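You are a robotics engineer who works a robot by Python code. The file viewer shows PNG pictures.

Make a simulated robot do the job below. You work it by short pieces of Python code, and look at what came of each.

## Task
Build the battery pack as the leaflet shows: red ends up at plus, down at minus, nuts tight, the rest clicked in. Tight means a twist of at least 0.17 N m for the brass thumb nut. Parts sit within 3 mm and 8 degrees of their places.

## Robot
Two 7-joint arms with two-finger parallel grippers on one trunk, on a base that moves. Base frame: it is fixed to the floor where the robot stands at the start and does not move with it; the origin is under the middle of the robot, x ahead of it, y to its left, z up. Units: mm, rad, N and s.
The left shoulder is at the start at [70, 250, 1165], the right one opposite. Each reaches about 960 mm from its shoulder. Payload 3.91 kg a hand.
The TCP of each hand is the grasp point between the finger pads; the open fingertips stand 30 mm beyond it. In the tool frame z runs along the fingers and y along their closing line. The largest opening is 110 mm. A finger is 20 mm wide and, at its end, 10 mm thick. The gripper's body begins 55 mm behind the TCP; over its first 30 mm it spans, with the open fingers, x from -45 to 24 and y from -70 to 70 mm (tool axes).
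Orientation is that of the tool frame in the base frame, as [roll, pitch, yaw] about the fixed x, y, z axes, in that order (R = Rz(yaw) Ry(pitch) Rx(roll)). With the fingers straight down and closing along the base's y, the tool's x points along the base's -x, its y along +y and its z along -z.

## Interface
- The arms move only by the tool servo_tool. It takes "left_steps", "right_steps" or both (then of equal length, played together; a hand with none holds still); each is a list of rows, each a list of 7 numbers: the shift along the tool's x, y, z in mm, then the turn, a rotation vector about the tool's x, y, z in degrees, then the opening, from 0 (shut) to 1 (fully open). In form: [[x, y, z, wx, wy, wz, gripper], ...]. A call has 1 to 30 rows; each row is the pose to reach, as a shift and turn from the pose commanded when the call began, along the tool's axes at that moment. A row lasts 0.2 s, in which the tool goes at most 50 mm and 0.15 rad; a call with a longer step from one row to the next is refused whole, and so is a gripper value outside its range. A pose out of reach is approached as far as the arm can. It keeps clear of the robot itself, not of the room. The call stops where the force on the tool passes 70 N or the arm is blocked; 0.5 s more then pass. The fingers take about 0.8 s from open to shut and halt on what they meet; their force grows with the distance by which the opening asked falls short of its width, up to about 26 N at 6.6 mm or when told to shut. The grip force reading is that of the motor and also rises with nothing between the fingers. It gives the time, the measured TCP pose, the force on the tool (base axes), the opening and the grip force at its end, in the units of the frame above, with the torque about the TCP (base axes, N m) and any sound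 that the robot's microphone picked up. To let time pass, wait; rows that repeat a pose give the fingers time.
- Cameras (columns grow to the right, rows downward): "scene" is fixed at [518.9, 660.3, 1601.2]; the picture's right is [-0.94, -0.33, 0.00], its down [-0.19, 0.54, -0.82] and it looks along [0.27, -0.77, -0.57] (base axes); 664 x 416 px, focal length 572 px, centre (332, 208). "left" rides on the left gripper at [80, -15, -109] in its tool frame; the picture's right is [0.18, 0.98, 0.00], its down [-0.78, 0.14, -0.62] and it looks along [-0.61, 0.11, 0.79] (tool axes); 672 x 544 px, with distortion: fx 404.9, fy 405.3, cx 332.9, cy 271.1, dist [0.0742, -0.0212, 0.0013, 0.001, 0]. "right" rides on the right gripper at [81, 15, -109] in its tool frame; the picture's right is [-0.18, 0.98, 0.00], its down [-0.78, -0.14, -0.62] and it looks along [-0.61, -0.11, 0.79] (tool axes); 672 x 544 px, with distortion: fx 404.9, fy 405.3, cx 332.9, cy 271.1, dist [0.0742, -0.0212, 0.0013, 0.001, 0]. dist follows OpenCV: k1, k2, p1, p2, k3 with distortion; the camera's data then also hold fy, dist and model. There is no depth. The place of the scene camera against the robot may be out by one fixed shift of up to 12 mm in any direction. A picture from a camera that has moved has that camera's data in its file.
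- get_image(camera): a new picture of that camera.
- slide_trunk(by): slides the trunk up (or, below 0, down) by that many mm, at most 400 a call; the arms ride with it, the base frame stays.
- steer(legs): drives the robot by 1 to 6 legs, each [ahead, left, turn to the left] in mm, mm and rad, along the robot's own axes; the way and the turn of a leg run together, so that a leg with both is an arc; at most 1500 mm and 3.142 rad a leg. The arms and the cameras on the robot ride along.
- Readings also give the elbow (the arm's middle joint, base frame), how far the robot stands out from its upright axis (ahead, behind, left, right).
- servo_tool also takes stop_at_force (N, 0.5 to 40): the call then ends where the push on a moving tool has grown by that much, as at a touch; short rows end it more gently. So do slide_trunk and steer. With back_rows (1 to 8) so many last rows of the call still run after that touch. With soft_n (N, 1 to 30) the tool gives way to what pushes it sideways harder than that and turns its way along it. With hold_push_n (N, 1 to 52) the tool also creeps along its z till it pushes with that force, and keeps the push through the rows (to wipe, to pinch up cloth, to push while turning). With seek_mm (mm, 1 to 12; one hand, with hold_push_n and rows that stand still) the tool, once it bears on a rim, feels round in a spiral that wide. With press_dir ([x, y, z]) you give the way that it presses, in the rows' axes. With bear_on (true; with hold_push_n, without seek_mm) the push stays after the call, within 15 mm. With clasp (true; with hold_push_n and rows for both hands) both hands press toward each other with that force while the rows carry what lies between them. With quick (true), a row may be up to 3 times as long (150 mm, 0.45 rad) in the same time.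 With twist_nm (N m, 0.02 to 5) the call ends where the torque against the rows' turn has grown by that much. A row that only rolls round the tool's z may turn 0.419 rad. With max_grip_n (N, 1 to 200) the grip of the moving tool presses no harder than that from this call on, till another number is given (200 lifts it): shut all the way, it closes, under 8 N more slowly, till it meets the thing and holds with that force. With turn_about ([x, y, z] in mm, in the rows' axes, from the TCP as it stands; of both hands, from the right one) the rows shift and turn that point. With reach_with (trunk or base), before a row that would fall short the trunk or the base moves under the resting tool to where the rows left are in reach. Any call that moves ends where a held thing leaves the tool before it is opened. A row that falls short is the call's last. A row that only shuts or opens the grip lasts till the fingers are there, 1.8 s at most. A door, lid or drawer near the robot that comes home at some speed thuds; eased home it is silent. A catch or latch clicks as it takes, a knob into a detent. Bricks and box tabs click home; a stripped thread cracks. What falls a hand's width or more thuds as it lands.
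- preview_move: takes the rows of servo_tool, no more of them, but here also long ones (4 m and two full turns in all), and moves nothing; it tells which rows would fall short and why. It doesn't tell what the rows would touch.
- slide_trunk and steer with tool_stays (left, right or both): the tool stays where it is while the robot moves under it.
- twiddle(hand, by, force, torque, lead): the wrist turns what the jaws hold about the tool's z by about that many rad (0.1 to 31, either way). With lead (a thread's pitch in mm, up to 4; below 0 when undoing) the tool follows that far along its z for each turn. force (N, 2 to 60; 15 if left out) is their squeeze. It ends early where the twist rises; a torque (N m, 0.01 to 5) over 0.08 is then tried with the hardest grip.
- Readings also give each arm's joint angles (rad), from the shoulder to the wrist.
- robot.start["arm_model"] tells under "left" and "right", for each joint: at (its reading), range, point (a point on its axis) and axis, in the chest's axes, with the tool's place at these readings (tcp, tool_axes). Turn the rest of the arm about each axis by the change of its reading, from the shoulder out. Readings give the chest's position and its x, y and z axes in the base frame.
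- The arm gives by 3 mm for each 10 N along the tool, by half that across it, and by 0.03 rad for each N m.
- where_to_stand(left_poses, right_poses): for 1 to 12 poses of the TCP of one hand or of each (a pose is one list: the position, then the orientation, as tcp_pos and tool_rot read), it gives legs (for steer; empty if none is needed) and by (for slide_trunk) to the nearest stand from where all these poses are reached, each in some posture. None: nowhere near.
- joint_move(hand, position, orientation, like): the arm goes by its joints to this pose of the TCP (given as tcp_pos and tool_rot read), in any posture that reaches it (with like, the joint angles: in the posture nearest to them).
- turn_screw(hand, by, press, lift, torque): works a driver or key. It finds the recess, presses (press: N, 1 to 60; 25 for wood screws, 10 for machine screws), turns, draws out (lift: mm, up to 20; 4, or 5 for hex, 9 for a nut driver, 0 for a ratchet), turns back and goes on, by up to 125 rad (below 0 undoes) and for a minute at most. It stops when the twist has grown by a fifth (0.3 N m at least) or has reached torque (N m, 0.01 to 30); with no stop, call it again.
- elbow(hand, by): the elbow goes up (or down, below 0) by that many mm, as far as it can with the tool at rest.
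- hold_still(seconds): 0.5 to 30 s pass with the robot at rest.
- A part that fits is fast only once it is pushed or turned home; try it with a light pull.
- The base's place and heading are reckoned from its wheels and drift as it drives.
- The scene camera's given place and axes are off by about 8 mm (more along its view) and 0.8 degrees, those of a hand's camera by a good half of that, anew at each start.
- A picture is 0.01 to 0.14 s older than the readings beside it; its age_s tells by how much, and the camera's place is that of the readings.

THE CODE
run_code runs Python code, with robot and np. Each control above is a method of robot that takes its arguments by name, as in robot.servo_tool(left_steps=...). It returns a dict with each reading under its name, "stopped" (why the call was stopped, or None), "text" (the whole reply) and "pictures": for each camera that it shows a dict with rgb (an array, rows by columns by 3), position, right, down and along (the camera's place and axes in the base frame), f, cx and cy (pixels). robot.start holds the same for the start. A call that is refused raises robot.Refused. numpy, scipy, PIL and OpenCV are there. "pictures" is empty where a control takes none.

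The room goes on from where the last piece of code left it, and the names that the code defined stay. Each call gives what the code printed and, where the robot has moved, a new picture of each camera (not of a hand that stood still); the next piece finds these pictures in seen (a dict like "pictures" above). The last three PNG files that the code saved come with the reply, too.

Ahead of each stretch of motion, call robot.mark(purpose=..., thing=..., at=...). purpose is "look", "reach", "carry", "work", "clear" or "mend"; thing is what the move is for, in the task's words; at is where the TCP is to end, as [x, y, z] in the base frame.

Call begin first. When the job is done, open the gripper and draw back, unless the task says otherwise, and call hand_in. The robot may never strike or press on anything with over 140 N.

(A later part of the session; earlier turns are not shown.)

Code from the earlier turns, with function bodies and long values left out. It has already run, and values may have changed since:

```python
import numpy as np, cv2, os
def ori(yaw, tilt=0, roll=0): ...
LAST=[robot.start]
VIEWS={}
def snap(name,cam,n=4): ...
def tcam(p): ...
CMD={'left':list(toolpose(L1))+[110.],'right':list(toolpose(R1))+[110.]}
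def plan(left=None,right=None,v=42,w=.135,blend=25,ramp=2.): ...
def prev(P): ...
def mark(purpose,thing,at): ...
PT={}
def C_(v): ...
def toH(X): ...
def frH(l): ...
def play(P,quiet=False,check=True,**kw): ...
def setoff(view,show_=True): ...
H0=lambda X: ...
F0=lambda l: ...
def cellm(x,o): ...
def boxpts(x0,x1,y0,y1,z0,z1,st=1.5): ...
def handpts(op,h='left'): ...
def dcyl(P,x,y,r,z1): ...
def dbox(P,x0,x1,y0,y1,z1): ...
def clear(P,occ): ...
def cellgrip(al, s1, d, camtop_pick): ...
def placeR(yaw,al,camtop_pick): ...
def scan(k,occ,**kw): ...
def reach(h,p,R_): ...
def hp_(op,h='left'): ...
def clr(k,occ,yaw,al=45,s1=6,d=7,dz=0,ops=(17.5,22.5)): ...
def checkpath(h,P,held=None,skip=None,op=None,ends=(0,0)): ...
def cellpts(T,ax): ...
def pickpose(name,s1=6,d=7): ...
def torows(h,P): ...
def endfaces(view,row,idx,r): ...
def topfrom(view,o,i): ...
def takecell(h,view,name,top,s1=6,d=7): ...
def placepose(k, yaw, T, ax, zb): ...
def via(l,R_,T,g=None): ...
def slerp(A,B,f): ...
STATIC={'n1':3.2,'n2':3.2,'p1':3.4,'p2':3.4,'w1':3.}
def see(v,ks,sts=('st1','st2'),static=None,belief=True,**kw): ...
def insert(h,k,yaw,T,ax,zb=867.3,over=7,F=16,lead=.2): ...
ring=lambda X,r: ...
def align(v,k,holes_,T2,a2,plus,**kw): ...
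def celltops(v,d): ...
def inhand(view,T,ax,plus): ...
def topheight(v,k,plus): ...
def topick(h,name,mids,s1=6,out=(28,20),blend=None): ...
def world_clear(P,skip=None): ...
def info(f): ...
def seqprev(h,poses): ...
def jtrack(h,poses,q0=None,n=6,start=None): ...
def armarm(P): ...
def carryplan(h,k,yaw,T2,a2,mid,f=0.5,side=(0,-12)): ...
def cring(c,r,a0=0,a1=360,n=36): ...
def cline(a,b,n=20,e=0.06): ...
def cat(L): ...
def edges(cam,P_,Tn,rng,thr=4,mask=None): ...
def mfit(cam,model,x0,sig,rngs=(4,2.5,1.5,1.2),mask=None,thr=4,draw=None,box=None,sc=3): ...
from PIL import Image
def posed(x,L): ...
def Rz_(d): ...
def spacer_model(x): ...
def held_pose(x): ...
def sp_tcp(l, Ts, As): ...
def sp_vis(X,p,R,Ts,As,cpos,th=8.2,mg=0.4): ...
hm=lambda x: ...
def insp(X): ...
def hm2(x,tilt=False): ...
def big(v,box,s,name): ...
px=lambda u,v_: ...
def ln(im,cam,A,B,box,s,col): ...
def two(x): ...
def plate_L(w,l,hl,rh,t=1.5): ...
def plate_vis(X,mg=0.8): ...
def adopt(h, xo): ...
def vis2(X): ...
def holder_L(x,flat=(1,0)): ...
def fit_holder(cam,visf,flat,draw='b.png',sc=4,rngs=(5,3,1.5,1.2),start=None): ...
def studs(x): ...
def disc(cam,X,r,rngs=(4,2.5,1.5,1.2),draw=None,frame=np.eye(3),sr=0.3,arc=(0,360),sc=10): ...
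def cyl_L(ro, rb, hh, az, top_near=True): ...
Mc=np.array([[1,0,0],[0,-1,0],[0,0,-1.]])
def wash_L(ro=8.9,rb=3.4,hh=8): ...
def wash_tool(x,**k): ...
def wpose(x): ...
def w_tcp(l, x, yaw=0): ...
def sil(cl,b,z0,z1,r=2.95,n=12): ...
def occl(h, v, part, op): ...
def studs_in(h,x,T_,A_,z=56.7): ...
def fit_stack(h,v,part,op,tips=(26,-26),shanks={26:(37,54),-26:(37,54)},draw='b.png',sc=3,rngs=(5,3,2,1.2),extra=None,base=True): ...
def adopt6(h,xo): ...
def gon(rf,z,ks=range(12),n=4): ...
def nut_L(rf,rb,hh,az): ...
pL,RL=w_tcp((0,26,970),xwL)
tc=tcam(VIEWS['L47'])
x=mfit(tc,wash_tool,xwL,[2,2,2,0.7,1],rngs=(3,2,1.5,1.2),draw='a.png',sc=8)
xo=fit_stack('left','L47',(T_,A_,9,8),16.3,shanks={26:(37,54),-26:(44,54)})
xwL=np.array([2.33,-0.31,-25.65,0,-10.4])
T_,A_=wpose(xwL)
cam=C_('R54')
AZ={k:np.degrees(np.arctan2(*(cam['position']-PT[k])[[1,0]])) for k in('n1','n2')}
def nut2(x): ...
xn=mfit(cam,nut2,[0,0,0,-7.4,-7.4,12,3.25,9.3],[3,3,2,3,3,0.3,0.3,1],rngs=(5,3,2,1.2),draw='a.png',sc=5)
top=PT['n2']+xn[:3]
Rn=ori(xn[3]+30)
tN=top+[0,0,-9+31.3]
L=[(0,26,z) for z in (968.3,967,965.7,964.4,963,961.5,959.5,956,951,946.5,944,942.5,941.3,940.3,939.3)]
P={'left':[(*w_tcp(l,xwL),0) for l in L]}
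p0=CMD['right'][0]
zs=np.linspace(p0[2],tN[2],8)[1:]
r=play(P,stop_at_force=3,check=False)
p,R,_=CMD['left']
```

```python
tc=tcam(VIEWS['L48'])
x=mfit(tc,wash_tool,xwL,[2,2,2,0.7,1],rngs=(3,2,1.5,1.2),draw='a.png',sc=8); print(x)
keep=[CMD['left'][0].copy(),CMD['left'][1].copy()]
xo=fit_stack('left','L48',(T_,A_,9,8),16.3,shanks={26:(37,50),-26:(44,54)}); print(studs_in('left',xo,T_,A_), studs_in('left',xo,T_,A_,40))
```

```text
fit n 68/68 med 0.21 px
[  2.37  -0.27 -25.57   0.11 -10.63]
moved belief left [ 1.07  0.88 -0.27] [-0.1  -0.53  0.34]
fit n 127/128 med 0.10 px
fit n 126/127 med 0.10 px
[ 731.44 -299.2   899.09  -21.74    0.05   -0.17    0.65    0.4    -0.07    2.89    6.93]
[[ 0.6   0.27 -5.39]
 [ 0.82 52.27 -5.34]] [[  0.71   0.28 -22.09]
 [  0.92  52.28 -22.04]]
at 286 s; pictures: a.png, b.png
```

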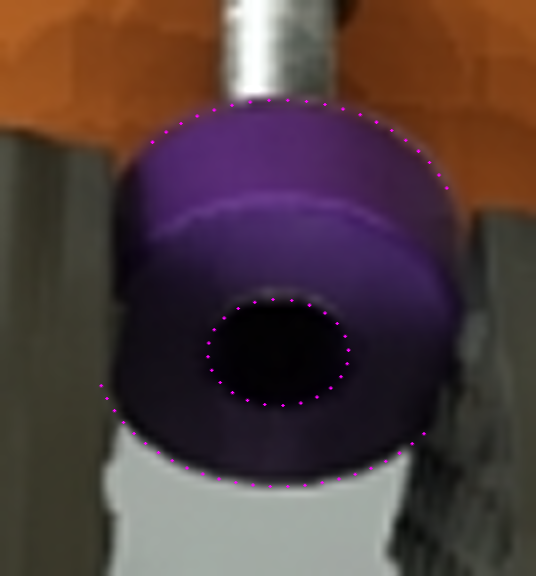

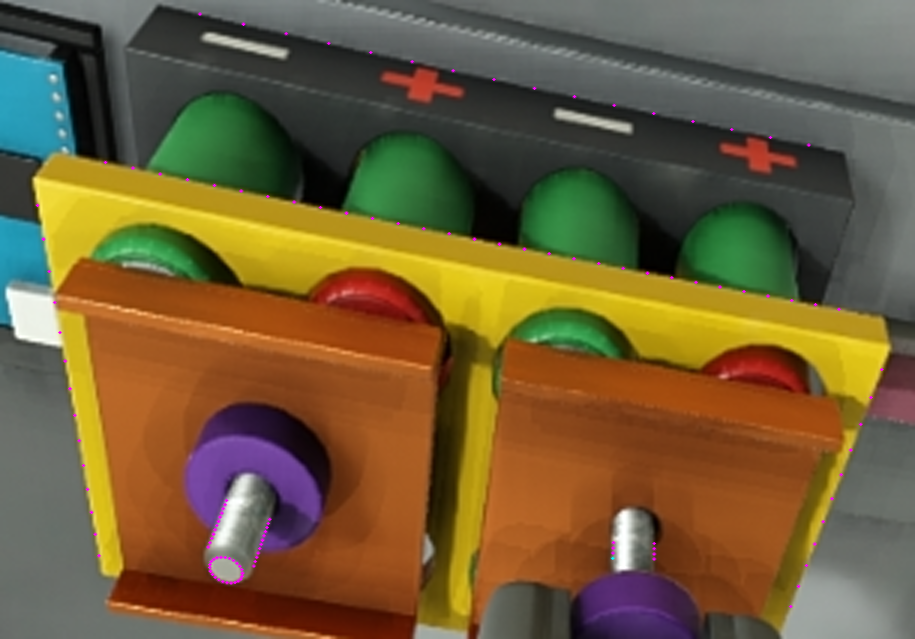

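```python
adopt6('left',xo); p,R,_=CMD['left']; l0=toH(p+R@T_); print(l0)
P={'left':[(p+[0.7,0.1,z-l0[2]],R,0) for z in (961,959,956,951,946.5,944,942.5,941.3,940.3,939.3)]}
P['right']=[(np.r_[tN[:2],z],Rn,35) for z in np.linspace(CMD['right'][0][2],tN[2],4)[1:]]; P['right']+=[P['right'][-1]]*7
r=play(P,stop_at_force=4,check=False)
p,R,_=CMD['left']; print(r['stopped'],toH(p+R@T_))
snap('L49','left'); big('L49',(280,150,400,290),6,'b.png')
```

```text
[  0.57  26.26 962.09]
left cmd [ 739.08 -275.1   964.93] read-cmd [-0.08  1.5   1.97] [-0.05 -0.06 -0.02]
right cmd [ 655.94 -492.09  893.66] read-cmd [-1.24  0.09  0.84] [ 0.01 -0.12 -0.04]
 t 288.4  chest z 1265.1
  left [739.0, -273.6, 966.9] F [1.7, -0.6, 2.1] T [0.02, -0.07, 0.01] op 16.2 g 10.0 q [ 1.28  0.54 -1.49  1.79 -2.02  1.49 -1.92]
  right [654.7, -492.0, 894.5] F [-0.4, 0.8, -0.9] T [0.01, 0.0, 0.0] op 34.3 g 0.0 q [ 1.42  0.58 -1.83  1.67 -1.74  1.24 -2.75]
None [  1.18  26.62 939.3 ]
at 288 s; pictures: scene, left, b.png
```

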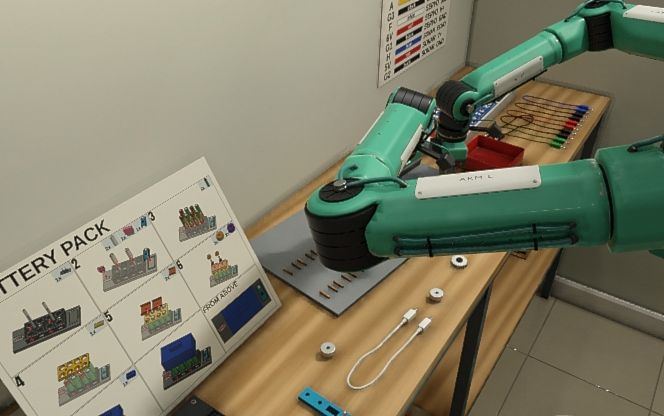

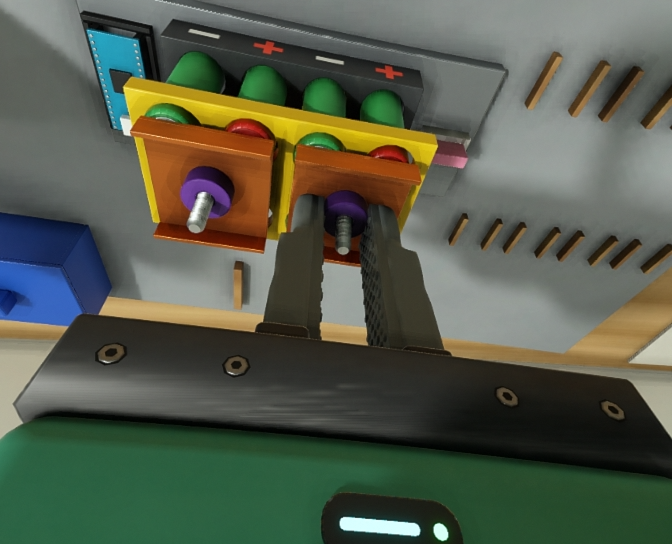

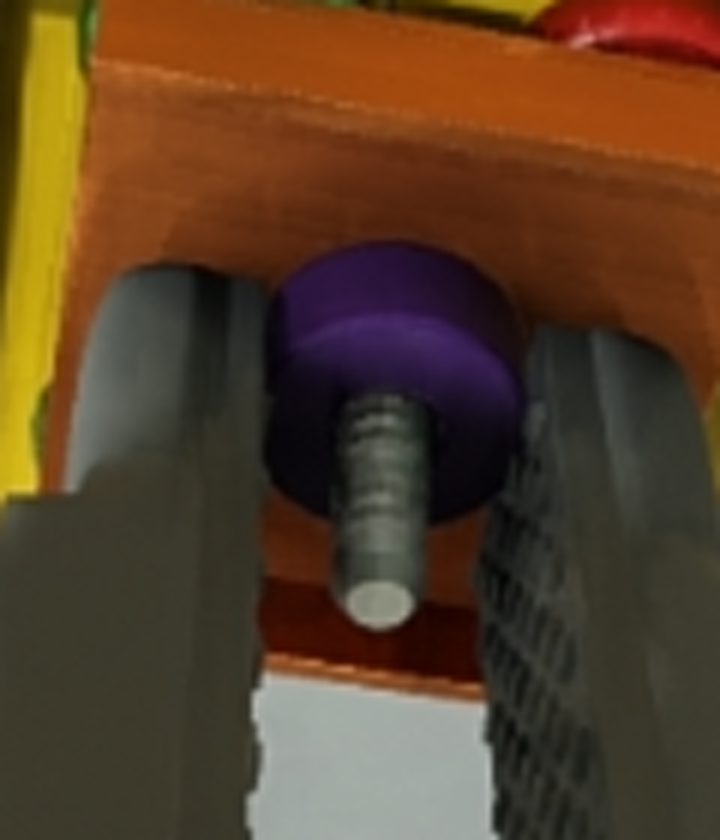

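```python
mark('reach','brass thumb nut',CMD['right'][0])
r=play({'left':[(CMD['left'][0],CMD['left'][1],27)],'right':[(CMD['right'][0],CMD['right'][1],0)]},max_grip_n=8,check=False)
snap('R55','right'); tc=tcam(VIEWS['R55'])
def nut_tool(x,rf=12.15,hh=8.5):
    L=gon(rf,0,[4,5,6,7,8])+gon(rf,-hh,[10,11,0,1,2])+[cring((0,0,0),3.3,n=24)]
    P_,T_=posed(np.r_[x[:3],x[5],x[3:5]],L); return P_@Mc.T,T_@Mc.T
xn=mfit(tc,nut_tool,[0,0,-22.3,0,0,0],[2,2,2,1,1,3],rngs=(4,2,1.5,1.2),draw='a.png',sc=7); print(xn)
```

```text
left cmd [ 739.08 -275.1   964.93] read-cmd [-0.08 -0.1  -0.13] [-0.07  0.07 -0.04]
right cmd [ 655.94 -492.09  893.66] read-cmd [-1.14  0.39  0.34] [ 0.21  0.03 -0.04]
 t 289.8  chest z 1265.9
  left [739.0, -275.2, 964.8] F [0.35, -0.24, 2.72] T [0.01, 0.03, -0.01] op 27.4 g 0.7 q [ 1.28  0.54 -1.49  1.79 -2.01  1.49 -1.92]
  right [654.8, -491.7, 894.0] F [0.2, -0.12, 0.11] T [-0.02, 0.0, 0.0] op 24.8 g 7.6 q [ 1.42  0.57 -1.83  1.67 -1.74  1.24 -2.76]
fit n 64/64 med 0.11 px
[ -0.39   0.27 -22.45   1.     0.09  -0.39]
at 290 s; pictures: scene, right, left, a.png
```

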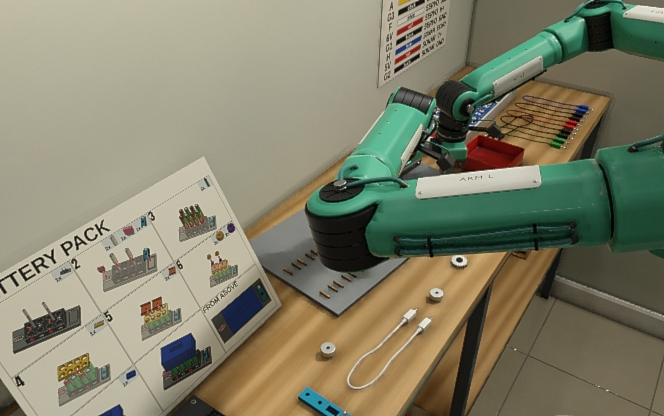

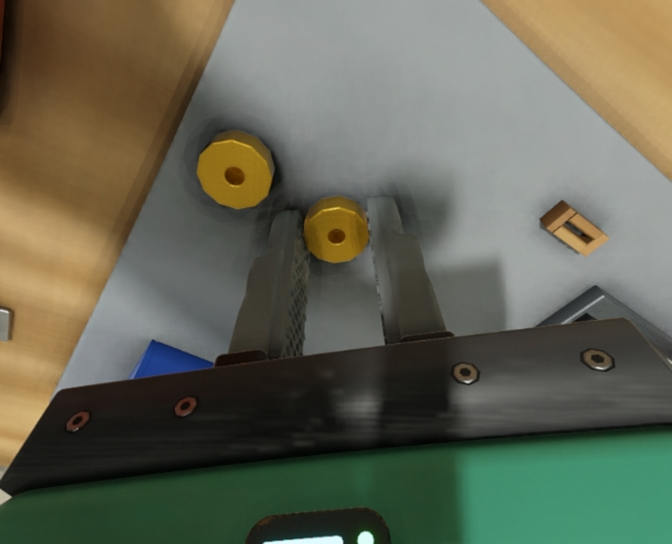

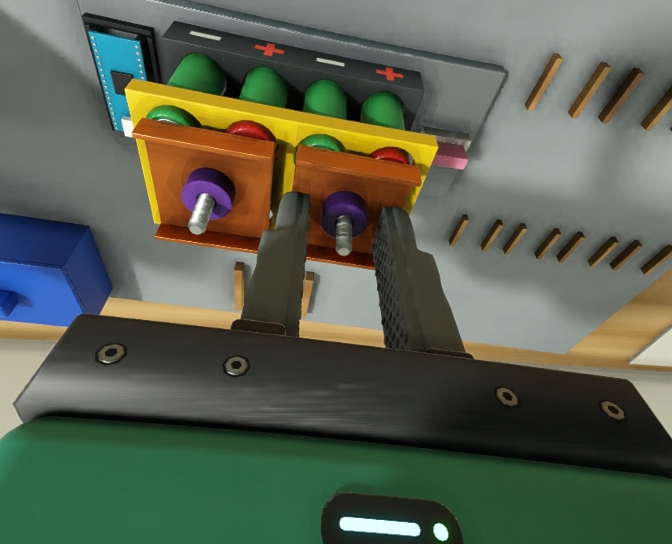

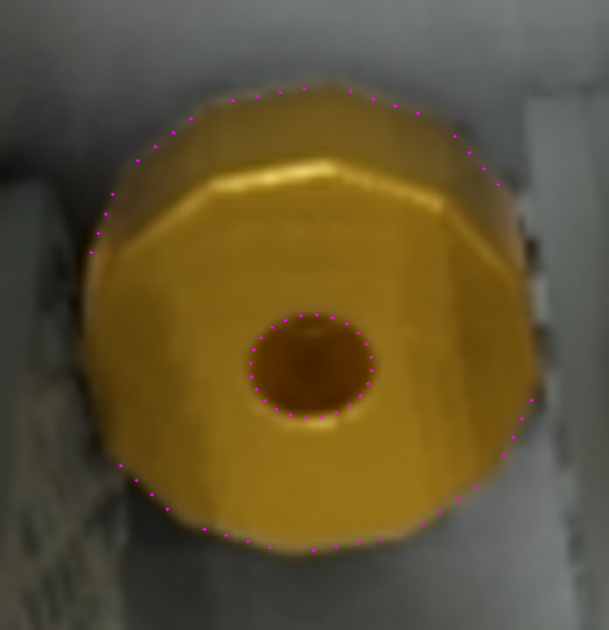

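```python
xN=np.array([-0.39,0.27,-22.45,0,0]); TN,AN=wpose(xN); STATIC.pop('n2',None)
pN,RN=w_tcp((0,-26,974.5),xN,30)
p0,R0_,_=CMD['right']; pl,Rl,_=CMD['left']
Rw=[(p0+[0,0,55],R0_,0),(w_tcp((0,-130,984),xN,30)[0],RN,0),(w_tcp((0,-38,986),xN,30)[0],RN,0),(pN,RN,0)]
Lw=[(pl+[-3,1,42],Rl,27),(frH((-10,130,1040)),Rl,27),(frH((-30,260,1060)),Rl,27)]
PR=plan(right=Rw,blend=20); PL=plan(left=Lw,blend=20); print(len(PR['right']),len(PL['left']))
P={'right':[tuple(CMD['right'])]*2+list(PR['right']),'left':list(PL['left'])}
n=max(len(P['right']),len(P['left']))
for h_ in P: P[h_]+=[P[h_][-1]]*(n-len(P[h_]))
checkpath('left',{'left':P['left']},op=27); checkpath('right',{'right':P['right']},op=25); armarm(P); prev(P)
```

```text
9 9
11 rows; close: {('hand', 'holder'): (6.7, 1)} leaflet to arm axis 194 q [ 1.36  1.07 -1.36  1.95 -1.79  1.51 -2.31] 0.0
11 rows; close: {('hand', 'mat'): (4.7, 2)} leaflet to arm axis 368 q [ 1.53  0.2  -1.72  1.49 -1.6   1.41 -2.33] 0.0
arm-arm (98, 0)
every row is in reach
at 290 s; pictures: scene
```

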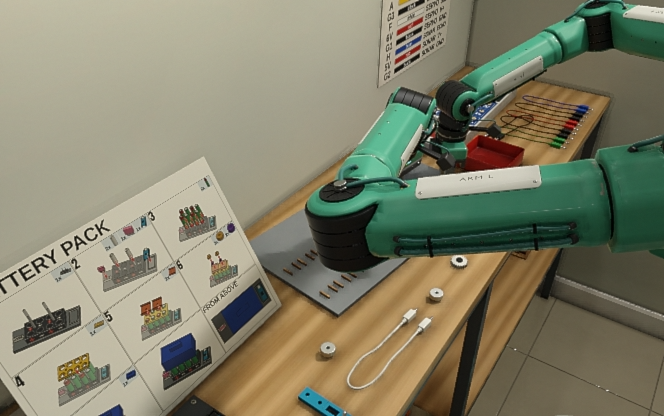

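```python
mark('carry','brass thumb nut',pN); r=play(P,max_grip_n=16)
snap('R56','right'); tc=tcam(VIEWS['R56'])
xn=mfit(tc,nut_tool,xn,[2,2,2,1,1,3],rngs=(3,2,1.5,1.2),draw='a.png',sc=7); print(xn)
xo=fit_stack('right','R56',(TN,AN,12.5,9),24.6,shanks={26:(44,54),-26:(44,54)}); print(studs_in('right',xo,TN,AN))
```

```text
right cmd [ 720.43 -323.9   996.95] read-cmd [ 0.17  0.7  -0.45] [ 0.12 -0.21 -0.1 ]
left cmd [ 799.42  -47.48 1060.  ] read-cmd [0.88 0.18 0.1 ] [0.11 0.19 0.05]
 t 292.9  chest z 1266.4
  left [800.3, -47.3, 1060.1] F [0.6, -0.5, 0.7] T [-0.02, 0.0, -0.02] op 27.1 g 0.0 q [ 1.36  1.08 -1.35  1.96 -1.8   1.51 -2.31]
  right [720.6, -323.2, 996.5] F [1.1, 0.7, -0.8] T [-0.02, -0.01, 0.01] op 24.2 g 14.6 q [ 1.53  0.2  -1.72  1.51 -1.61  1.41 -2.31]
fit n 64/64 med 0.11 px
[ -0.02   0.19 -21.98   0.04  -1.31  -1.6 ]
moved belief right [0.13 0.22 0.21] [ 0.09 -0.22 -0.19]
fit n 115/122 med 0.08 px
fit n 120/122 med 0.08 px
[ 731.15 -300.06  899.69  -21.72    0.03   -0.09    0.64    0.64   -0.07    3.      7.07]
[[-25.99 -44.76 -18.45]
 [ -0.24   0.42 -18.33]]
at 293 s; pictures: scene, right, left, a.png, b.png
```

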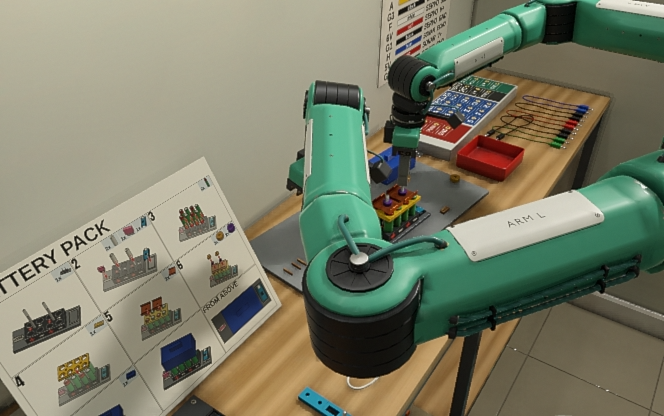

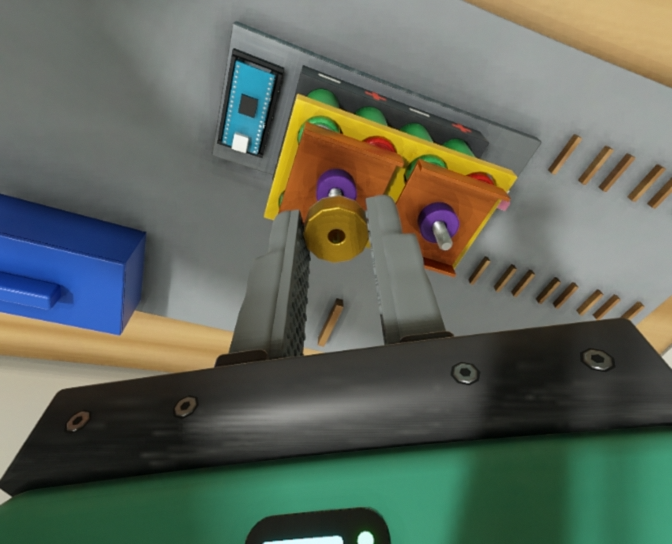

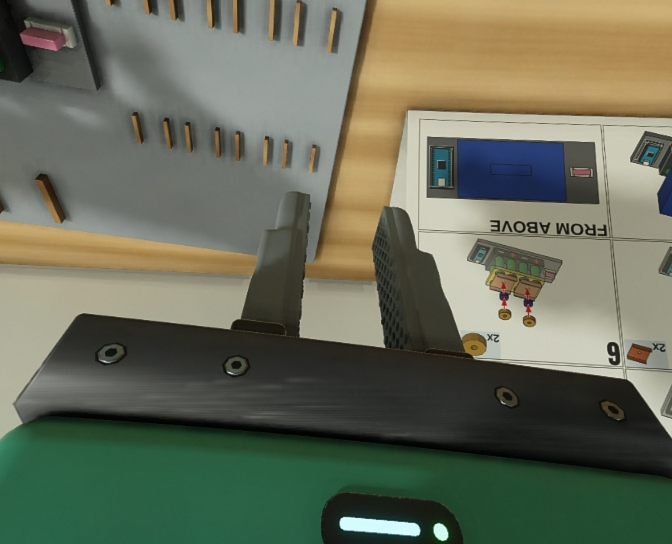

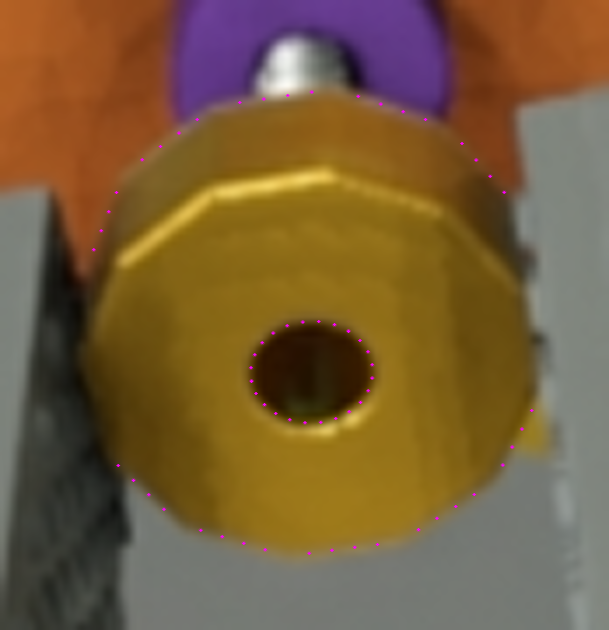

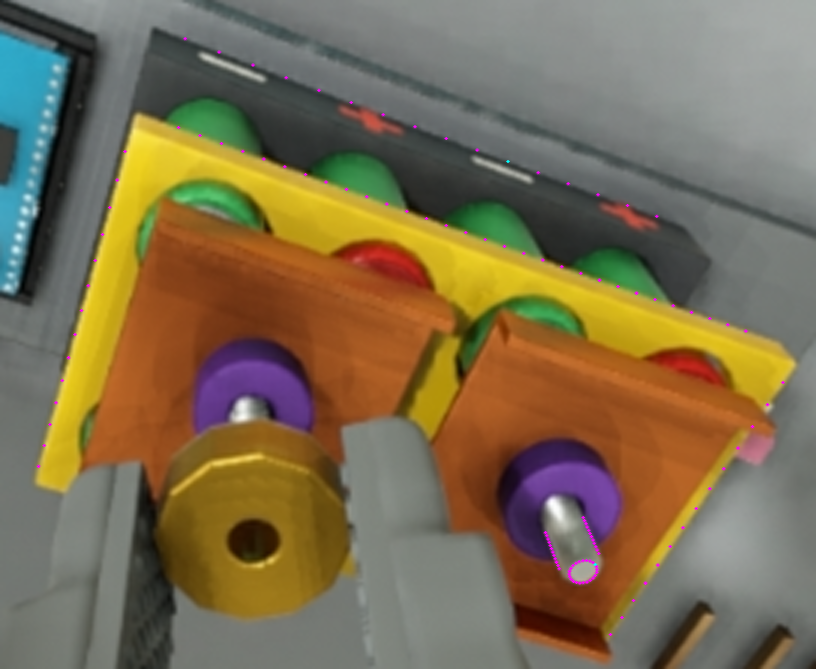

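```python
xN=np.array([-0.1,0.22,-22.1,0,0]); TN,AN=wpose(xN)
adopt6('right',xo); p,R,_=CMD['right']; print(toH(p+R@TN))
L=[(0,-26,z) for z in (973.5,972,971,970.2,969.4,968.6,967.8,967,966,965,964,963,962)]
P={'right':[(*w_tcp(l,xN,30),0) for l in L]}
mark('carry','brass thumb nut',P['right'][-1][0]); r=play(P,stop_at_force=3,check=False)
p,R,_=CMD['right']; print(r['stopped'],toH(p+R@TN))
snap('R57','right'); tc=tcam(VIEWS['R57'])
xn=mfit(tc,nut_tool,xn,[2,2,2,1,1,3],rngs=(3,2,1.5,1.2),draw='a.png',sc=7); print(xn)
xo=fit_stack('right','R57',(TN,AN,12.5,9),24.6,shanks={26:(44,54)}); print(studs_in('right',xo,TN,AN))
```

```text
[ -0.72 -25.9  975.38]
right cmd [ 720.73 -323.91  985.9 ] read-cmd [ 0.17 -0.29  0.  ] [ 0.06 -0.17  0.18]
 t 296.2 STOP chest z 1266.4
  right [720.9, -324.2, 985.9] F [0.9, 1.5, -1.1] T [0.06, -0.1, 0.01] op 24.2 g 14.7 q [ 1.51  0.2  -1.72  1.5  -1.62  1.4  -2.33]
  > stopped in row 13 (right hand): the force on the tool changed by as much as was asked
stopped in row 13 (right hand): the force on the tool changed by as much as was asked; the commanded pose now lies on the row's line, as far along as the tool got [  0.  -26.  963.8]
fit n 60/64 med 0.13 px
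[  0.65   0.08 -20.88  -1.01  -1.77  -0.25]
moved belief right [0.46 0.05 0.77] [ 0.06 -0.24  0.16]
fit n 115/122 med 0.07 px
fit n 118/122 med 0.08 px
[ 731.02 -299.66  901.61  -21.88    0.03   -0.21    0.66    0.64   -0.04    3.      7.06]
[[-25.89 -45.27  -6.38]
 [  0.26  -0.33  -6.28]]
at 296 s; pictures: scene, right, a.png, b.png
```

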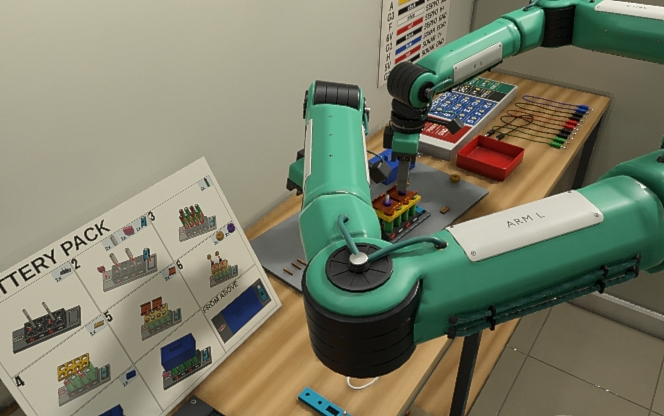

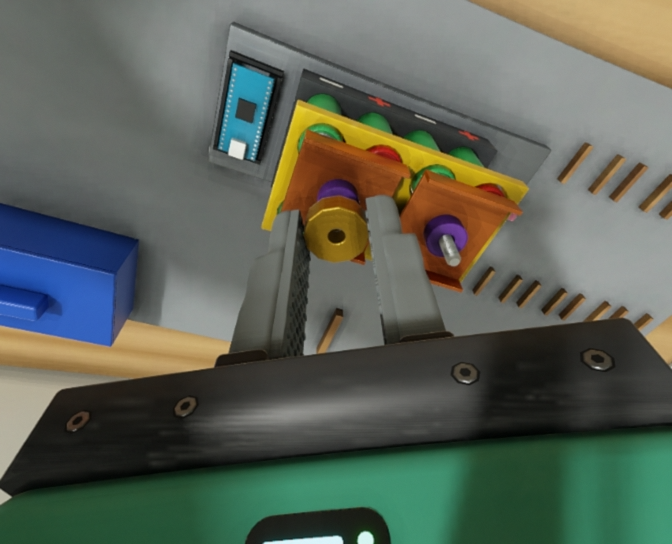

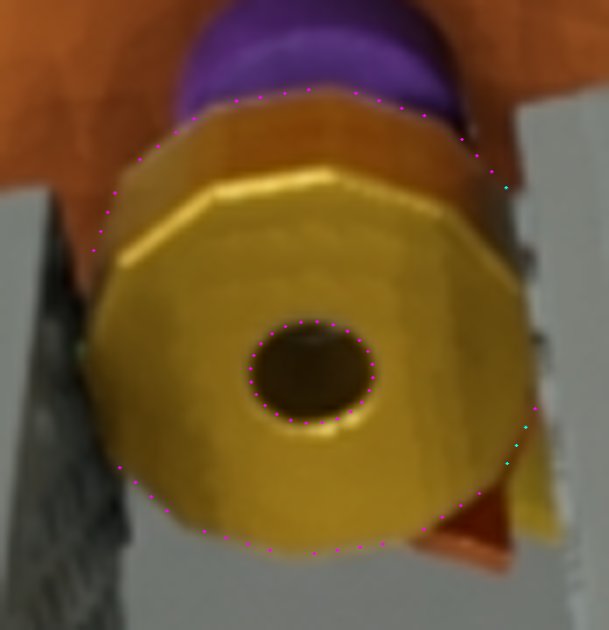

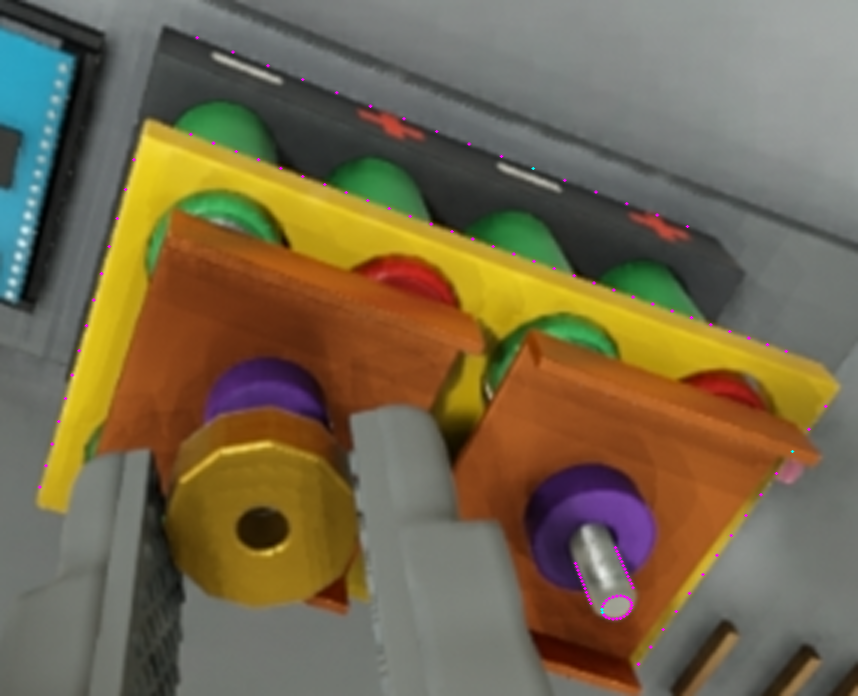

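```python
adopt6('right',xo); p,R,_=CMD['right']; print(toH(p+R@TN))
P={'right':[(p+[0.45,0.3,-z],R,0) for z in (0.5,1.3,2.1,2.9,3.7,4.5,5.3,6.1,6.9,7.7,8.5,9.3,10.1)]}
mark('work','brass thumb nut',P['right'][-1][0]); r=play(P,stop_at_force=5,check=False)
p,R,_=CMD['right']; print(r['stopped'],toH(p+R@TN)); print(r['text'][:300])
snap('R58','right'); keep=[p.copy(),R.copy()]
xo=fit_stack('right','R58',(TN,AN,12.5,9),24.6,shanks={26:(44,54)}); print(studs_in('right',xo,TN,AN))
```

```text
[  0.4  -26.17 962.98]
right cmd [ 721.47 -323.95  980.5 ] read-cmd [-0.07  0.55  0.  ] [-0.05 -0.14 -0.01]
 t 298.9 STOP chest z 1266.3
  right [721.4, -323.4, 980.5] F [2.1, 0.3, -0.3] T [0.0, -0.01, 0.02] op 24.2 g 14.8 q [ 1.51  0.2  -1.73  1.49 -1.63  1.39 -2.33]
  > stopped in row 11 (right hand): the force on the tool changed by as much as was asked
stopped in row 11 (right hand): the force on the tool changed by as much as was asked; the commanded pose now lies on the row's line, as far along as the tool got [  0.7  -25.72 958.4 ]
time: 298.9
left_tcp_pos: [800.4, -47.3, 1059.9]
left_tool_rot: [3.141, 0.184, 2.763]
left_wrist_force: [1.2, 0.0, -0.2]
left_ft_torque: [0.01, 0.02, -0.03]
left_opening: 27.1
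left_grasp_force: 0.1
left_joint angles: [1.356, 1.077, -1.353, 1.955, -1.796, 1.511, -2.311]
left_elbow: [612.2, 304.1, 122
moved belief right [0.21 0.77 0.58] [-0.06 -0.15  0.01]
fit n 116/122 med 0.06 px
fit n 119/122 med 0.07 px
[ 731.14 -299.43  900.41  -21.85    0.06   -0.15    0.66    0.61   -0.07    2.98    7.05]
[[-25.56 -44.83  -1.95]
 [  0.61   0.11  -1.89]]
at 299 s; pictures: scene, right, b.png
```

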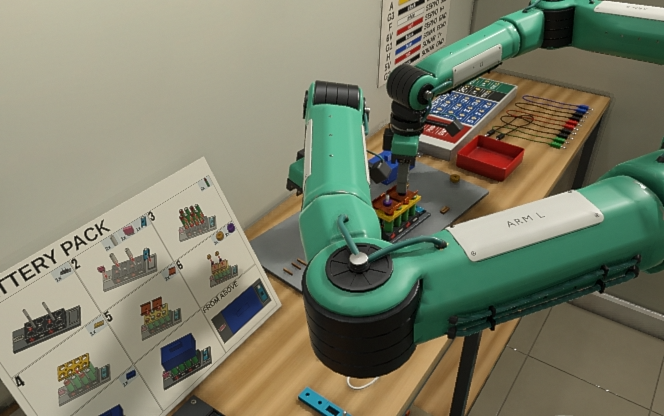

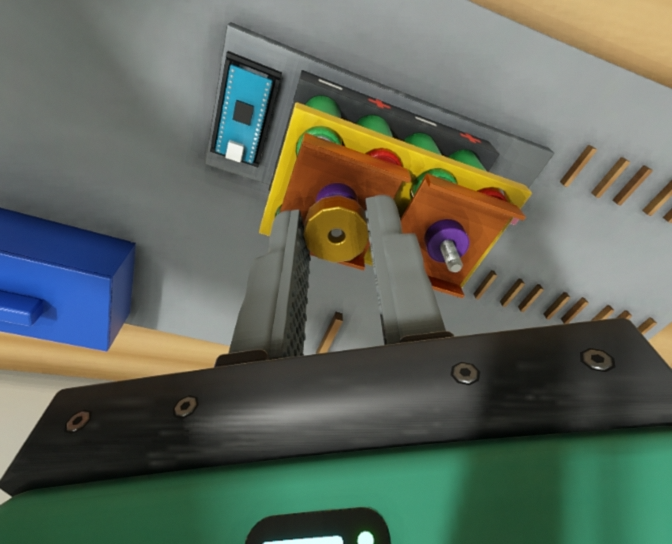

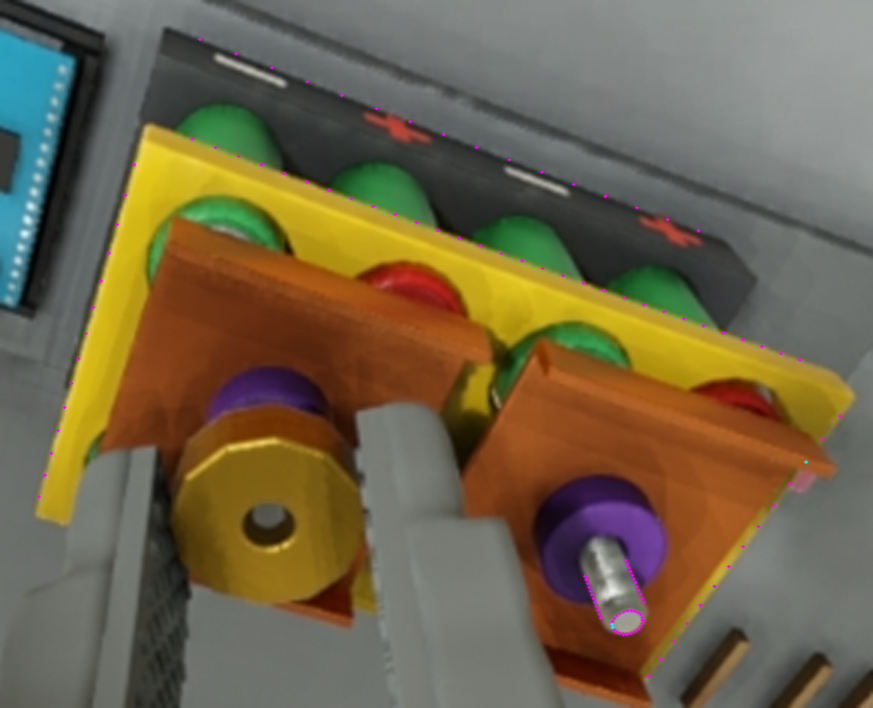

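```python
adopt6('right',xo); p,R,_=CMD['right']; print(toH(p+R@TN))
def spin(h,ang,step=0.35,g=0,about=(0.3,0,0),dz=0,**kw):
    n=int(np.ceil(abs(ang)/step)); rows=[[0,0,dz*(i+1)/n,0,0,float(np.degrees(ang*(i+1)/n)),g/110] for i in range(n)]
    r=robot.servo_tool(**{h+'_steps':rows},turn_about=list(about),**kw); LAST[0]=r; return r
def brief(r,h='right'):
    print(r['time'],'pos',r[h+'_tcp_pos'],'rot',r[h+'_tool_rot'],'F',r[h+'_wrist_force'],'T',r[h+'_ft_torque'],'op',r[h+'_opening'],'g',r[h+'_grasp_force'],'q7',r[h+'_joint angles'][6])
    print([l for l in r['text'].split('\n') if not(l.startswith(('left','right_','time','chest','trunk','robot x','stands')))])
mark('work','brass thumb nut',p-[0,0,1])
r=spin('right',4.8,hold_push_n=4,twist_nm=0.12); brief(r)
snap('R59','right')
```

```text
[  0.47 -25.6  958.59]
302.1 pos [721.0, -322.1, 979.3] rot [3.137, 0.0, -1.515] F [-1.3, 1.4, 2.7] T [0.03, -0.02, 0.03] op 24.2 g 15.2 q7 2.457
["right joints allow a turn about the tool's z of: [0.524, -5.411]"]
at 302 s; pictures: scene, right
```

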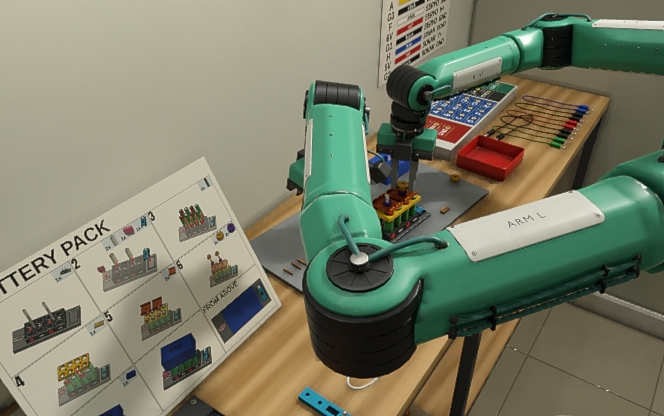

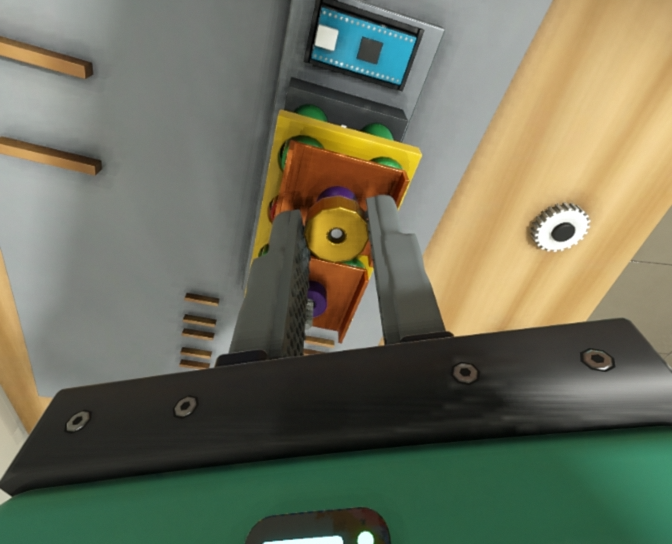

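```python
def side(vs,box=(316,216,356,256),s=14,name='a.png'):
    Image.fromarray(np.hstack([cv2.resize(np.ascontiguousarray(VIEWS[v]['rgb'][box[1]:box[3],box[0]:box[2]]),None,fx=s,fy=s,interpolation=cv2.INTER_CUBIC) for v in vs])).save(name)
side(['R58','R59'])
def tipdepth(v,xn0):
    tc=tcam(VIEWS[v]); x=mfit(tc,nut_tool,xn0,[0.5,0.5,0.3,0.3,0.3,8],rngs=(3,2,1.5,1.2)); T_,A_=wpose(np.r_[x[:3],0,0])
    def m(y):
        P_,Tn=cring((0,y[1],y[0]),2.0,110,250,24); return P_@A_.T+T_,Tn@A_.T
    y=mfit(tc,m,[-1.2,0],[2,0.3],rngs=(2.5,1.5,1.0),draw=v+'.png',sc=12); print(v,x,y); return x,y
for v in('R58','R59'): tipdepth(v,np.r_[xN,0])
```

```text
fit n 59/64 med 0.18 px
fit n 24/24 med 0.06 px
R58 [  0.06   0.14 -22.03  -0.05  -0.04  -1.81] [-2.54  0.03]
fit n 58/64 med 0.49 px
fit n 24/24 med 0.04 px
R59 [ -0.02   0.06 -22.14  -0.04  -1.83  -0.13] [-1.67  0.09]
at 302 s; pictures: a.png, R58.png, R59.png
```

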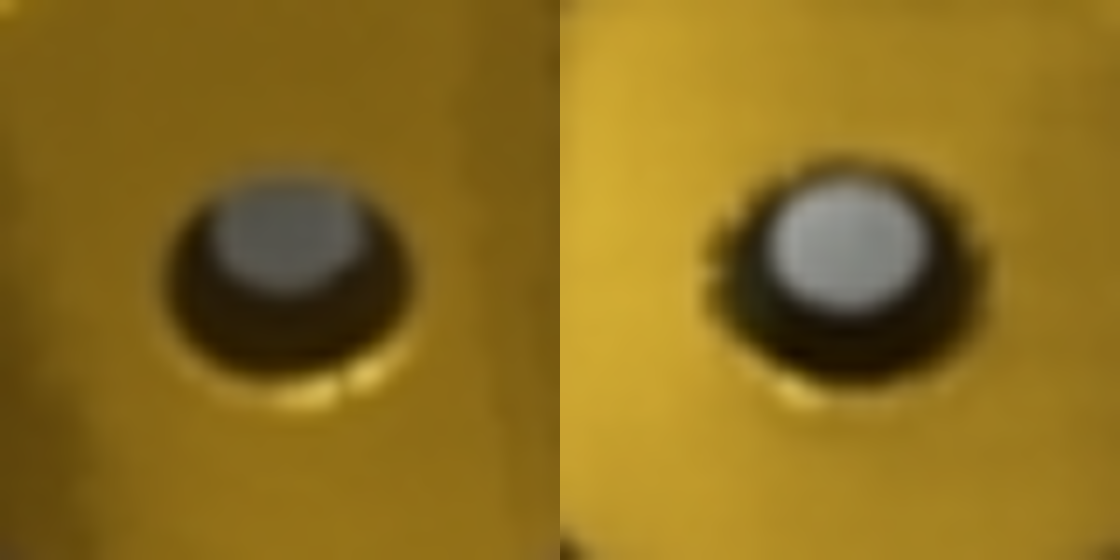

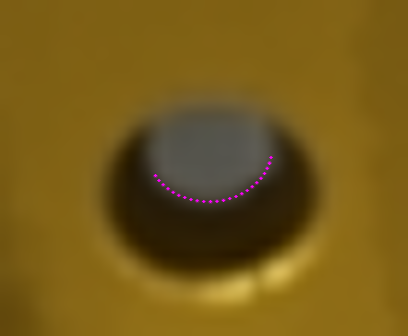

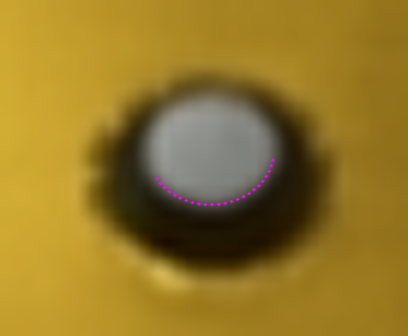

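```python
mark('work','brass thumb nut',[721,-322.5,976.5])
r=robot.twiddle(hand='right',by=24,force=10,lead=1.1); LAST[0]=r; brief(r)
snap('R60','right'); big('R60',(200,60,480,360),3,'a.png')
```

```text
364.3 pos [719.5, -323.6, 975.2] rot [-3.141, 0.007, -1.697] F [-0.9, 0.9, 1.0] T [0.02, -0.04, -0.01] op 38.5 g 0.1 q7 2.616
['fingers rolled: 19.024', 'strokes: 7']
at 364 s; pictures: scene, right, a.png
```

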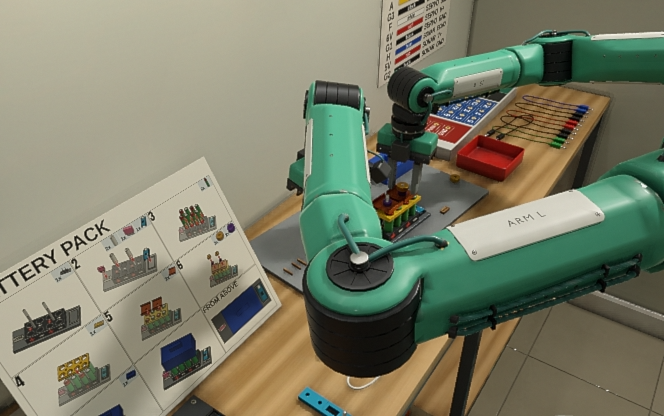

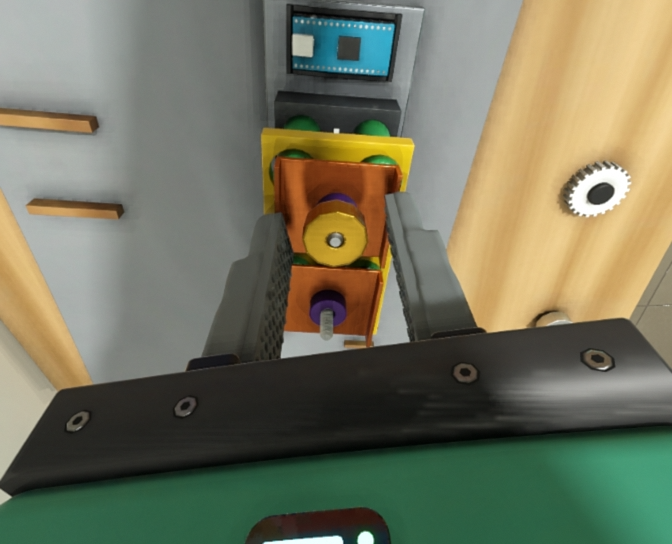

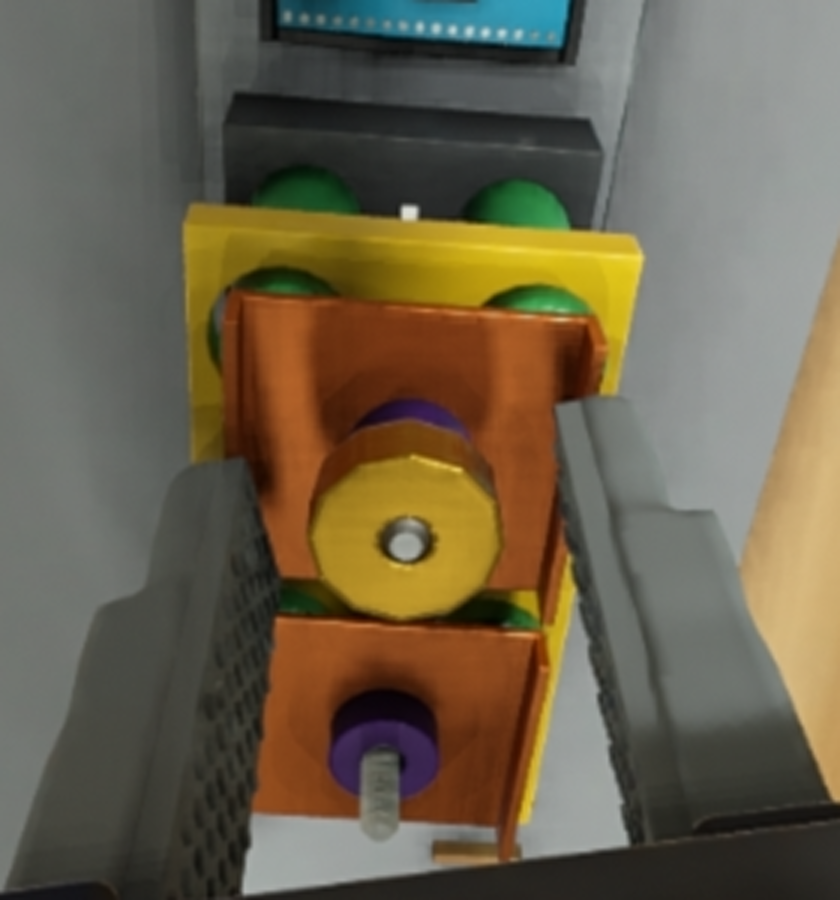

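```python
print(r['text'])
CMD['right'][2]=38.5
def stackL(x,cl,vis_st1=True):
    A=[cring((0,-26,56.7),2.0,n=24)]+sil(cl,26,44,54)
    S=[cline((s*30,-53.9,0),(s*30,53.9,0),24) for s in(-1,1)]+[cline((-30,-53.9,-7.05),(30,-53.9,-7.05),16)]
    A.append(posed(np.r_[x[6],x[7],26.0,x[8],0,0],S))
    A+=[cline((-30,-54,-32.7),(30,-54,-32.7),12)]
    return posed(x[:6],A)
cam=C_('R60'); setoff('R60'); cl=toH(cam['position'])-[0,0,900]; visf=occl('right','R60',(TN,AN,12.5,9),38.5)
for y0 in(-21.8,-25,-28):
    st=frH((0,-26,900)); c0=st+Rz_(y0)@np.array([0,26,0])
    x0=np.array([c0[0]-1,c0[1]+0.5,900,y0,0,0,0.5,0.3,0]); vis=visf(stackL(x0,cl)[0]); vis[:24]=True
    x=mfit(cam,lambda x:tuple(a[vis] for a in stackL(x,cl)),x0,[3,3,3,4,0.15,0.15,0.3,0.3,0.3],rngs=(7,5,3,2,1.2),draw='b%d.png'%-y0); print(x)
```

```text
time: 364.3
left_tcp_pos: [800.2, -47.3, 1060.1]
left_tool_rot: [3.14, 0.184, 2.765]
left_wrist_force: [-0.1, -0.2, -0.1]
left_mean force: [0.14, 0.0, -0.08]
left_ft_torque: [-0.02, 0.03, 0.0]
left_opening: 27.1
left_grasp_force: 0.2
left_joint angles: [1.354, 1.077, -1.353, 1.955, -1.798, 1.51, -2.311]
left_elbow: [614.3, 303.3, 1229.8]
right_tcp_pos: [719.5, -323.6, 975.2]
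right_tool_rot: [-3.141, 0.007, -1.697]
right_wrist_force: [-0.9, 0.9, 1.0]
right_mean force: [0.19, -0.03, -0.11]
right_ft_torque: [0.02, -0.04, -0.01]
right_opening: 38.5
right_grasp_force: 0.1
right_joint angles: [1.281, 0.204, -1.442, 1.492, -1.859, 1.606, 2.616]
right_elbow: [476.5, -606.4, 1157.6]
trunk travel left (down, up): [-702.0, 238.0]
robot x, y, heading: [153.0, -163.9, -0.341]
stands out: [644.0, 290.0, 672.0, 380.0]
chest position: [162.1, -161.8, 1268.5]
chest axes: [[0.9413, -0.3374, -0.004], [0.3374, 0.9414, -0.0014], [0.0043, -0.0001, 1.0]]
fingers rolled: 19.024
strokes: 7
moved belief right [-1.38  0.63 -4.66] [ 0.21 -0.36 74.4 ]
fit n 95/97 med 0.20 px
[ 730.89 -297.86  899.22  -21.92   -0.13   -0.25    1.09    0.35   -0.8 ]
fit n 94/98 med 0.20 px
[ 730.91 -297.77  898.96  -21.93   -0.19   -0.25    1.09    0.32   -0.7 ]
fit n 78/100 med 0.14 px
[ 733.24 -299.65  899.18  -28.53   -0.61   -0.14   -1.89    0.6     5.81]
at 364 s; pictures: b21.png, b25.png, b28.png
```

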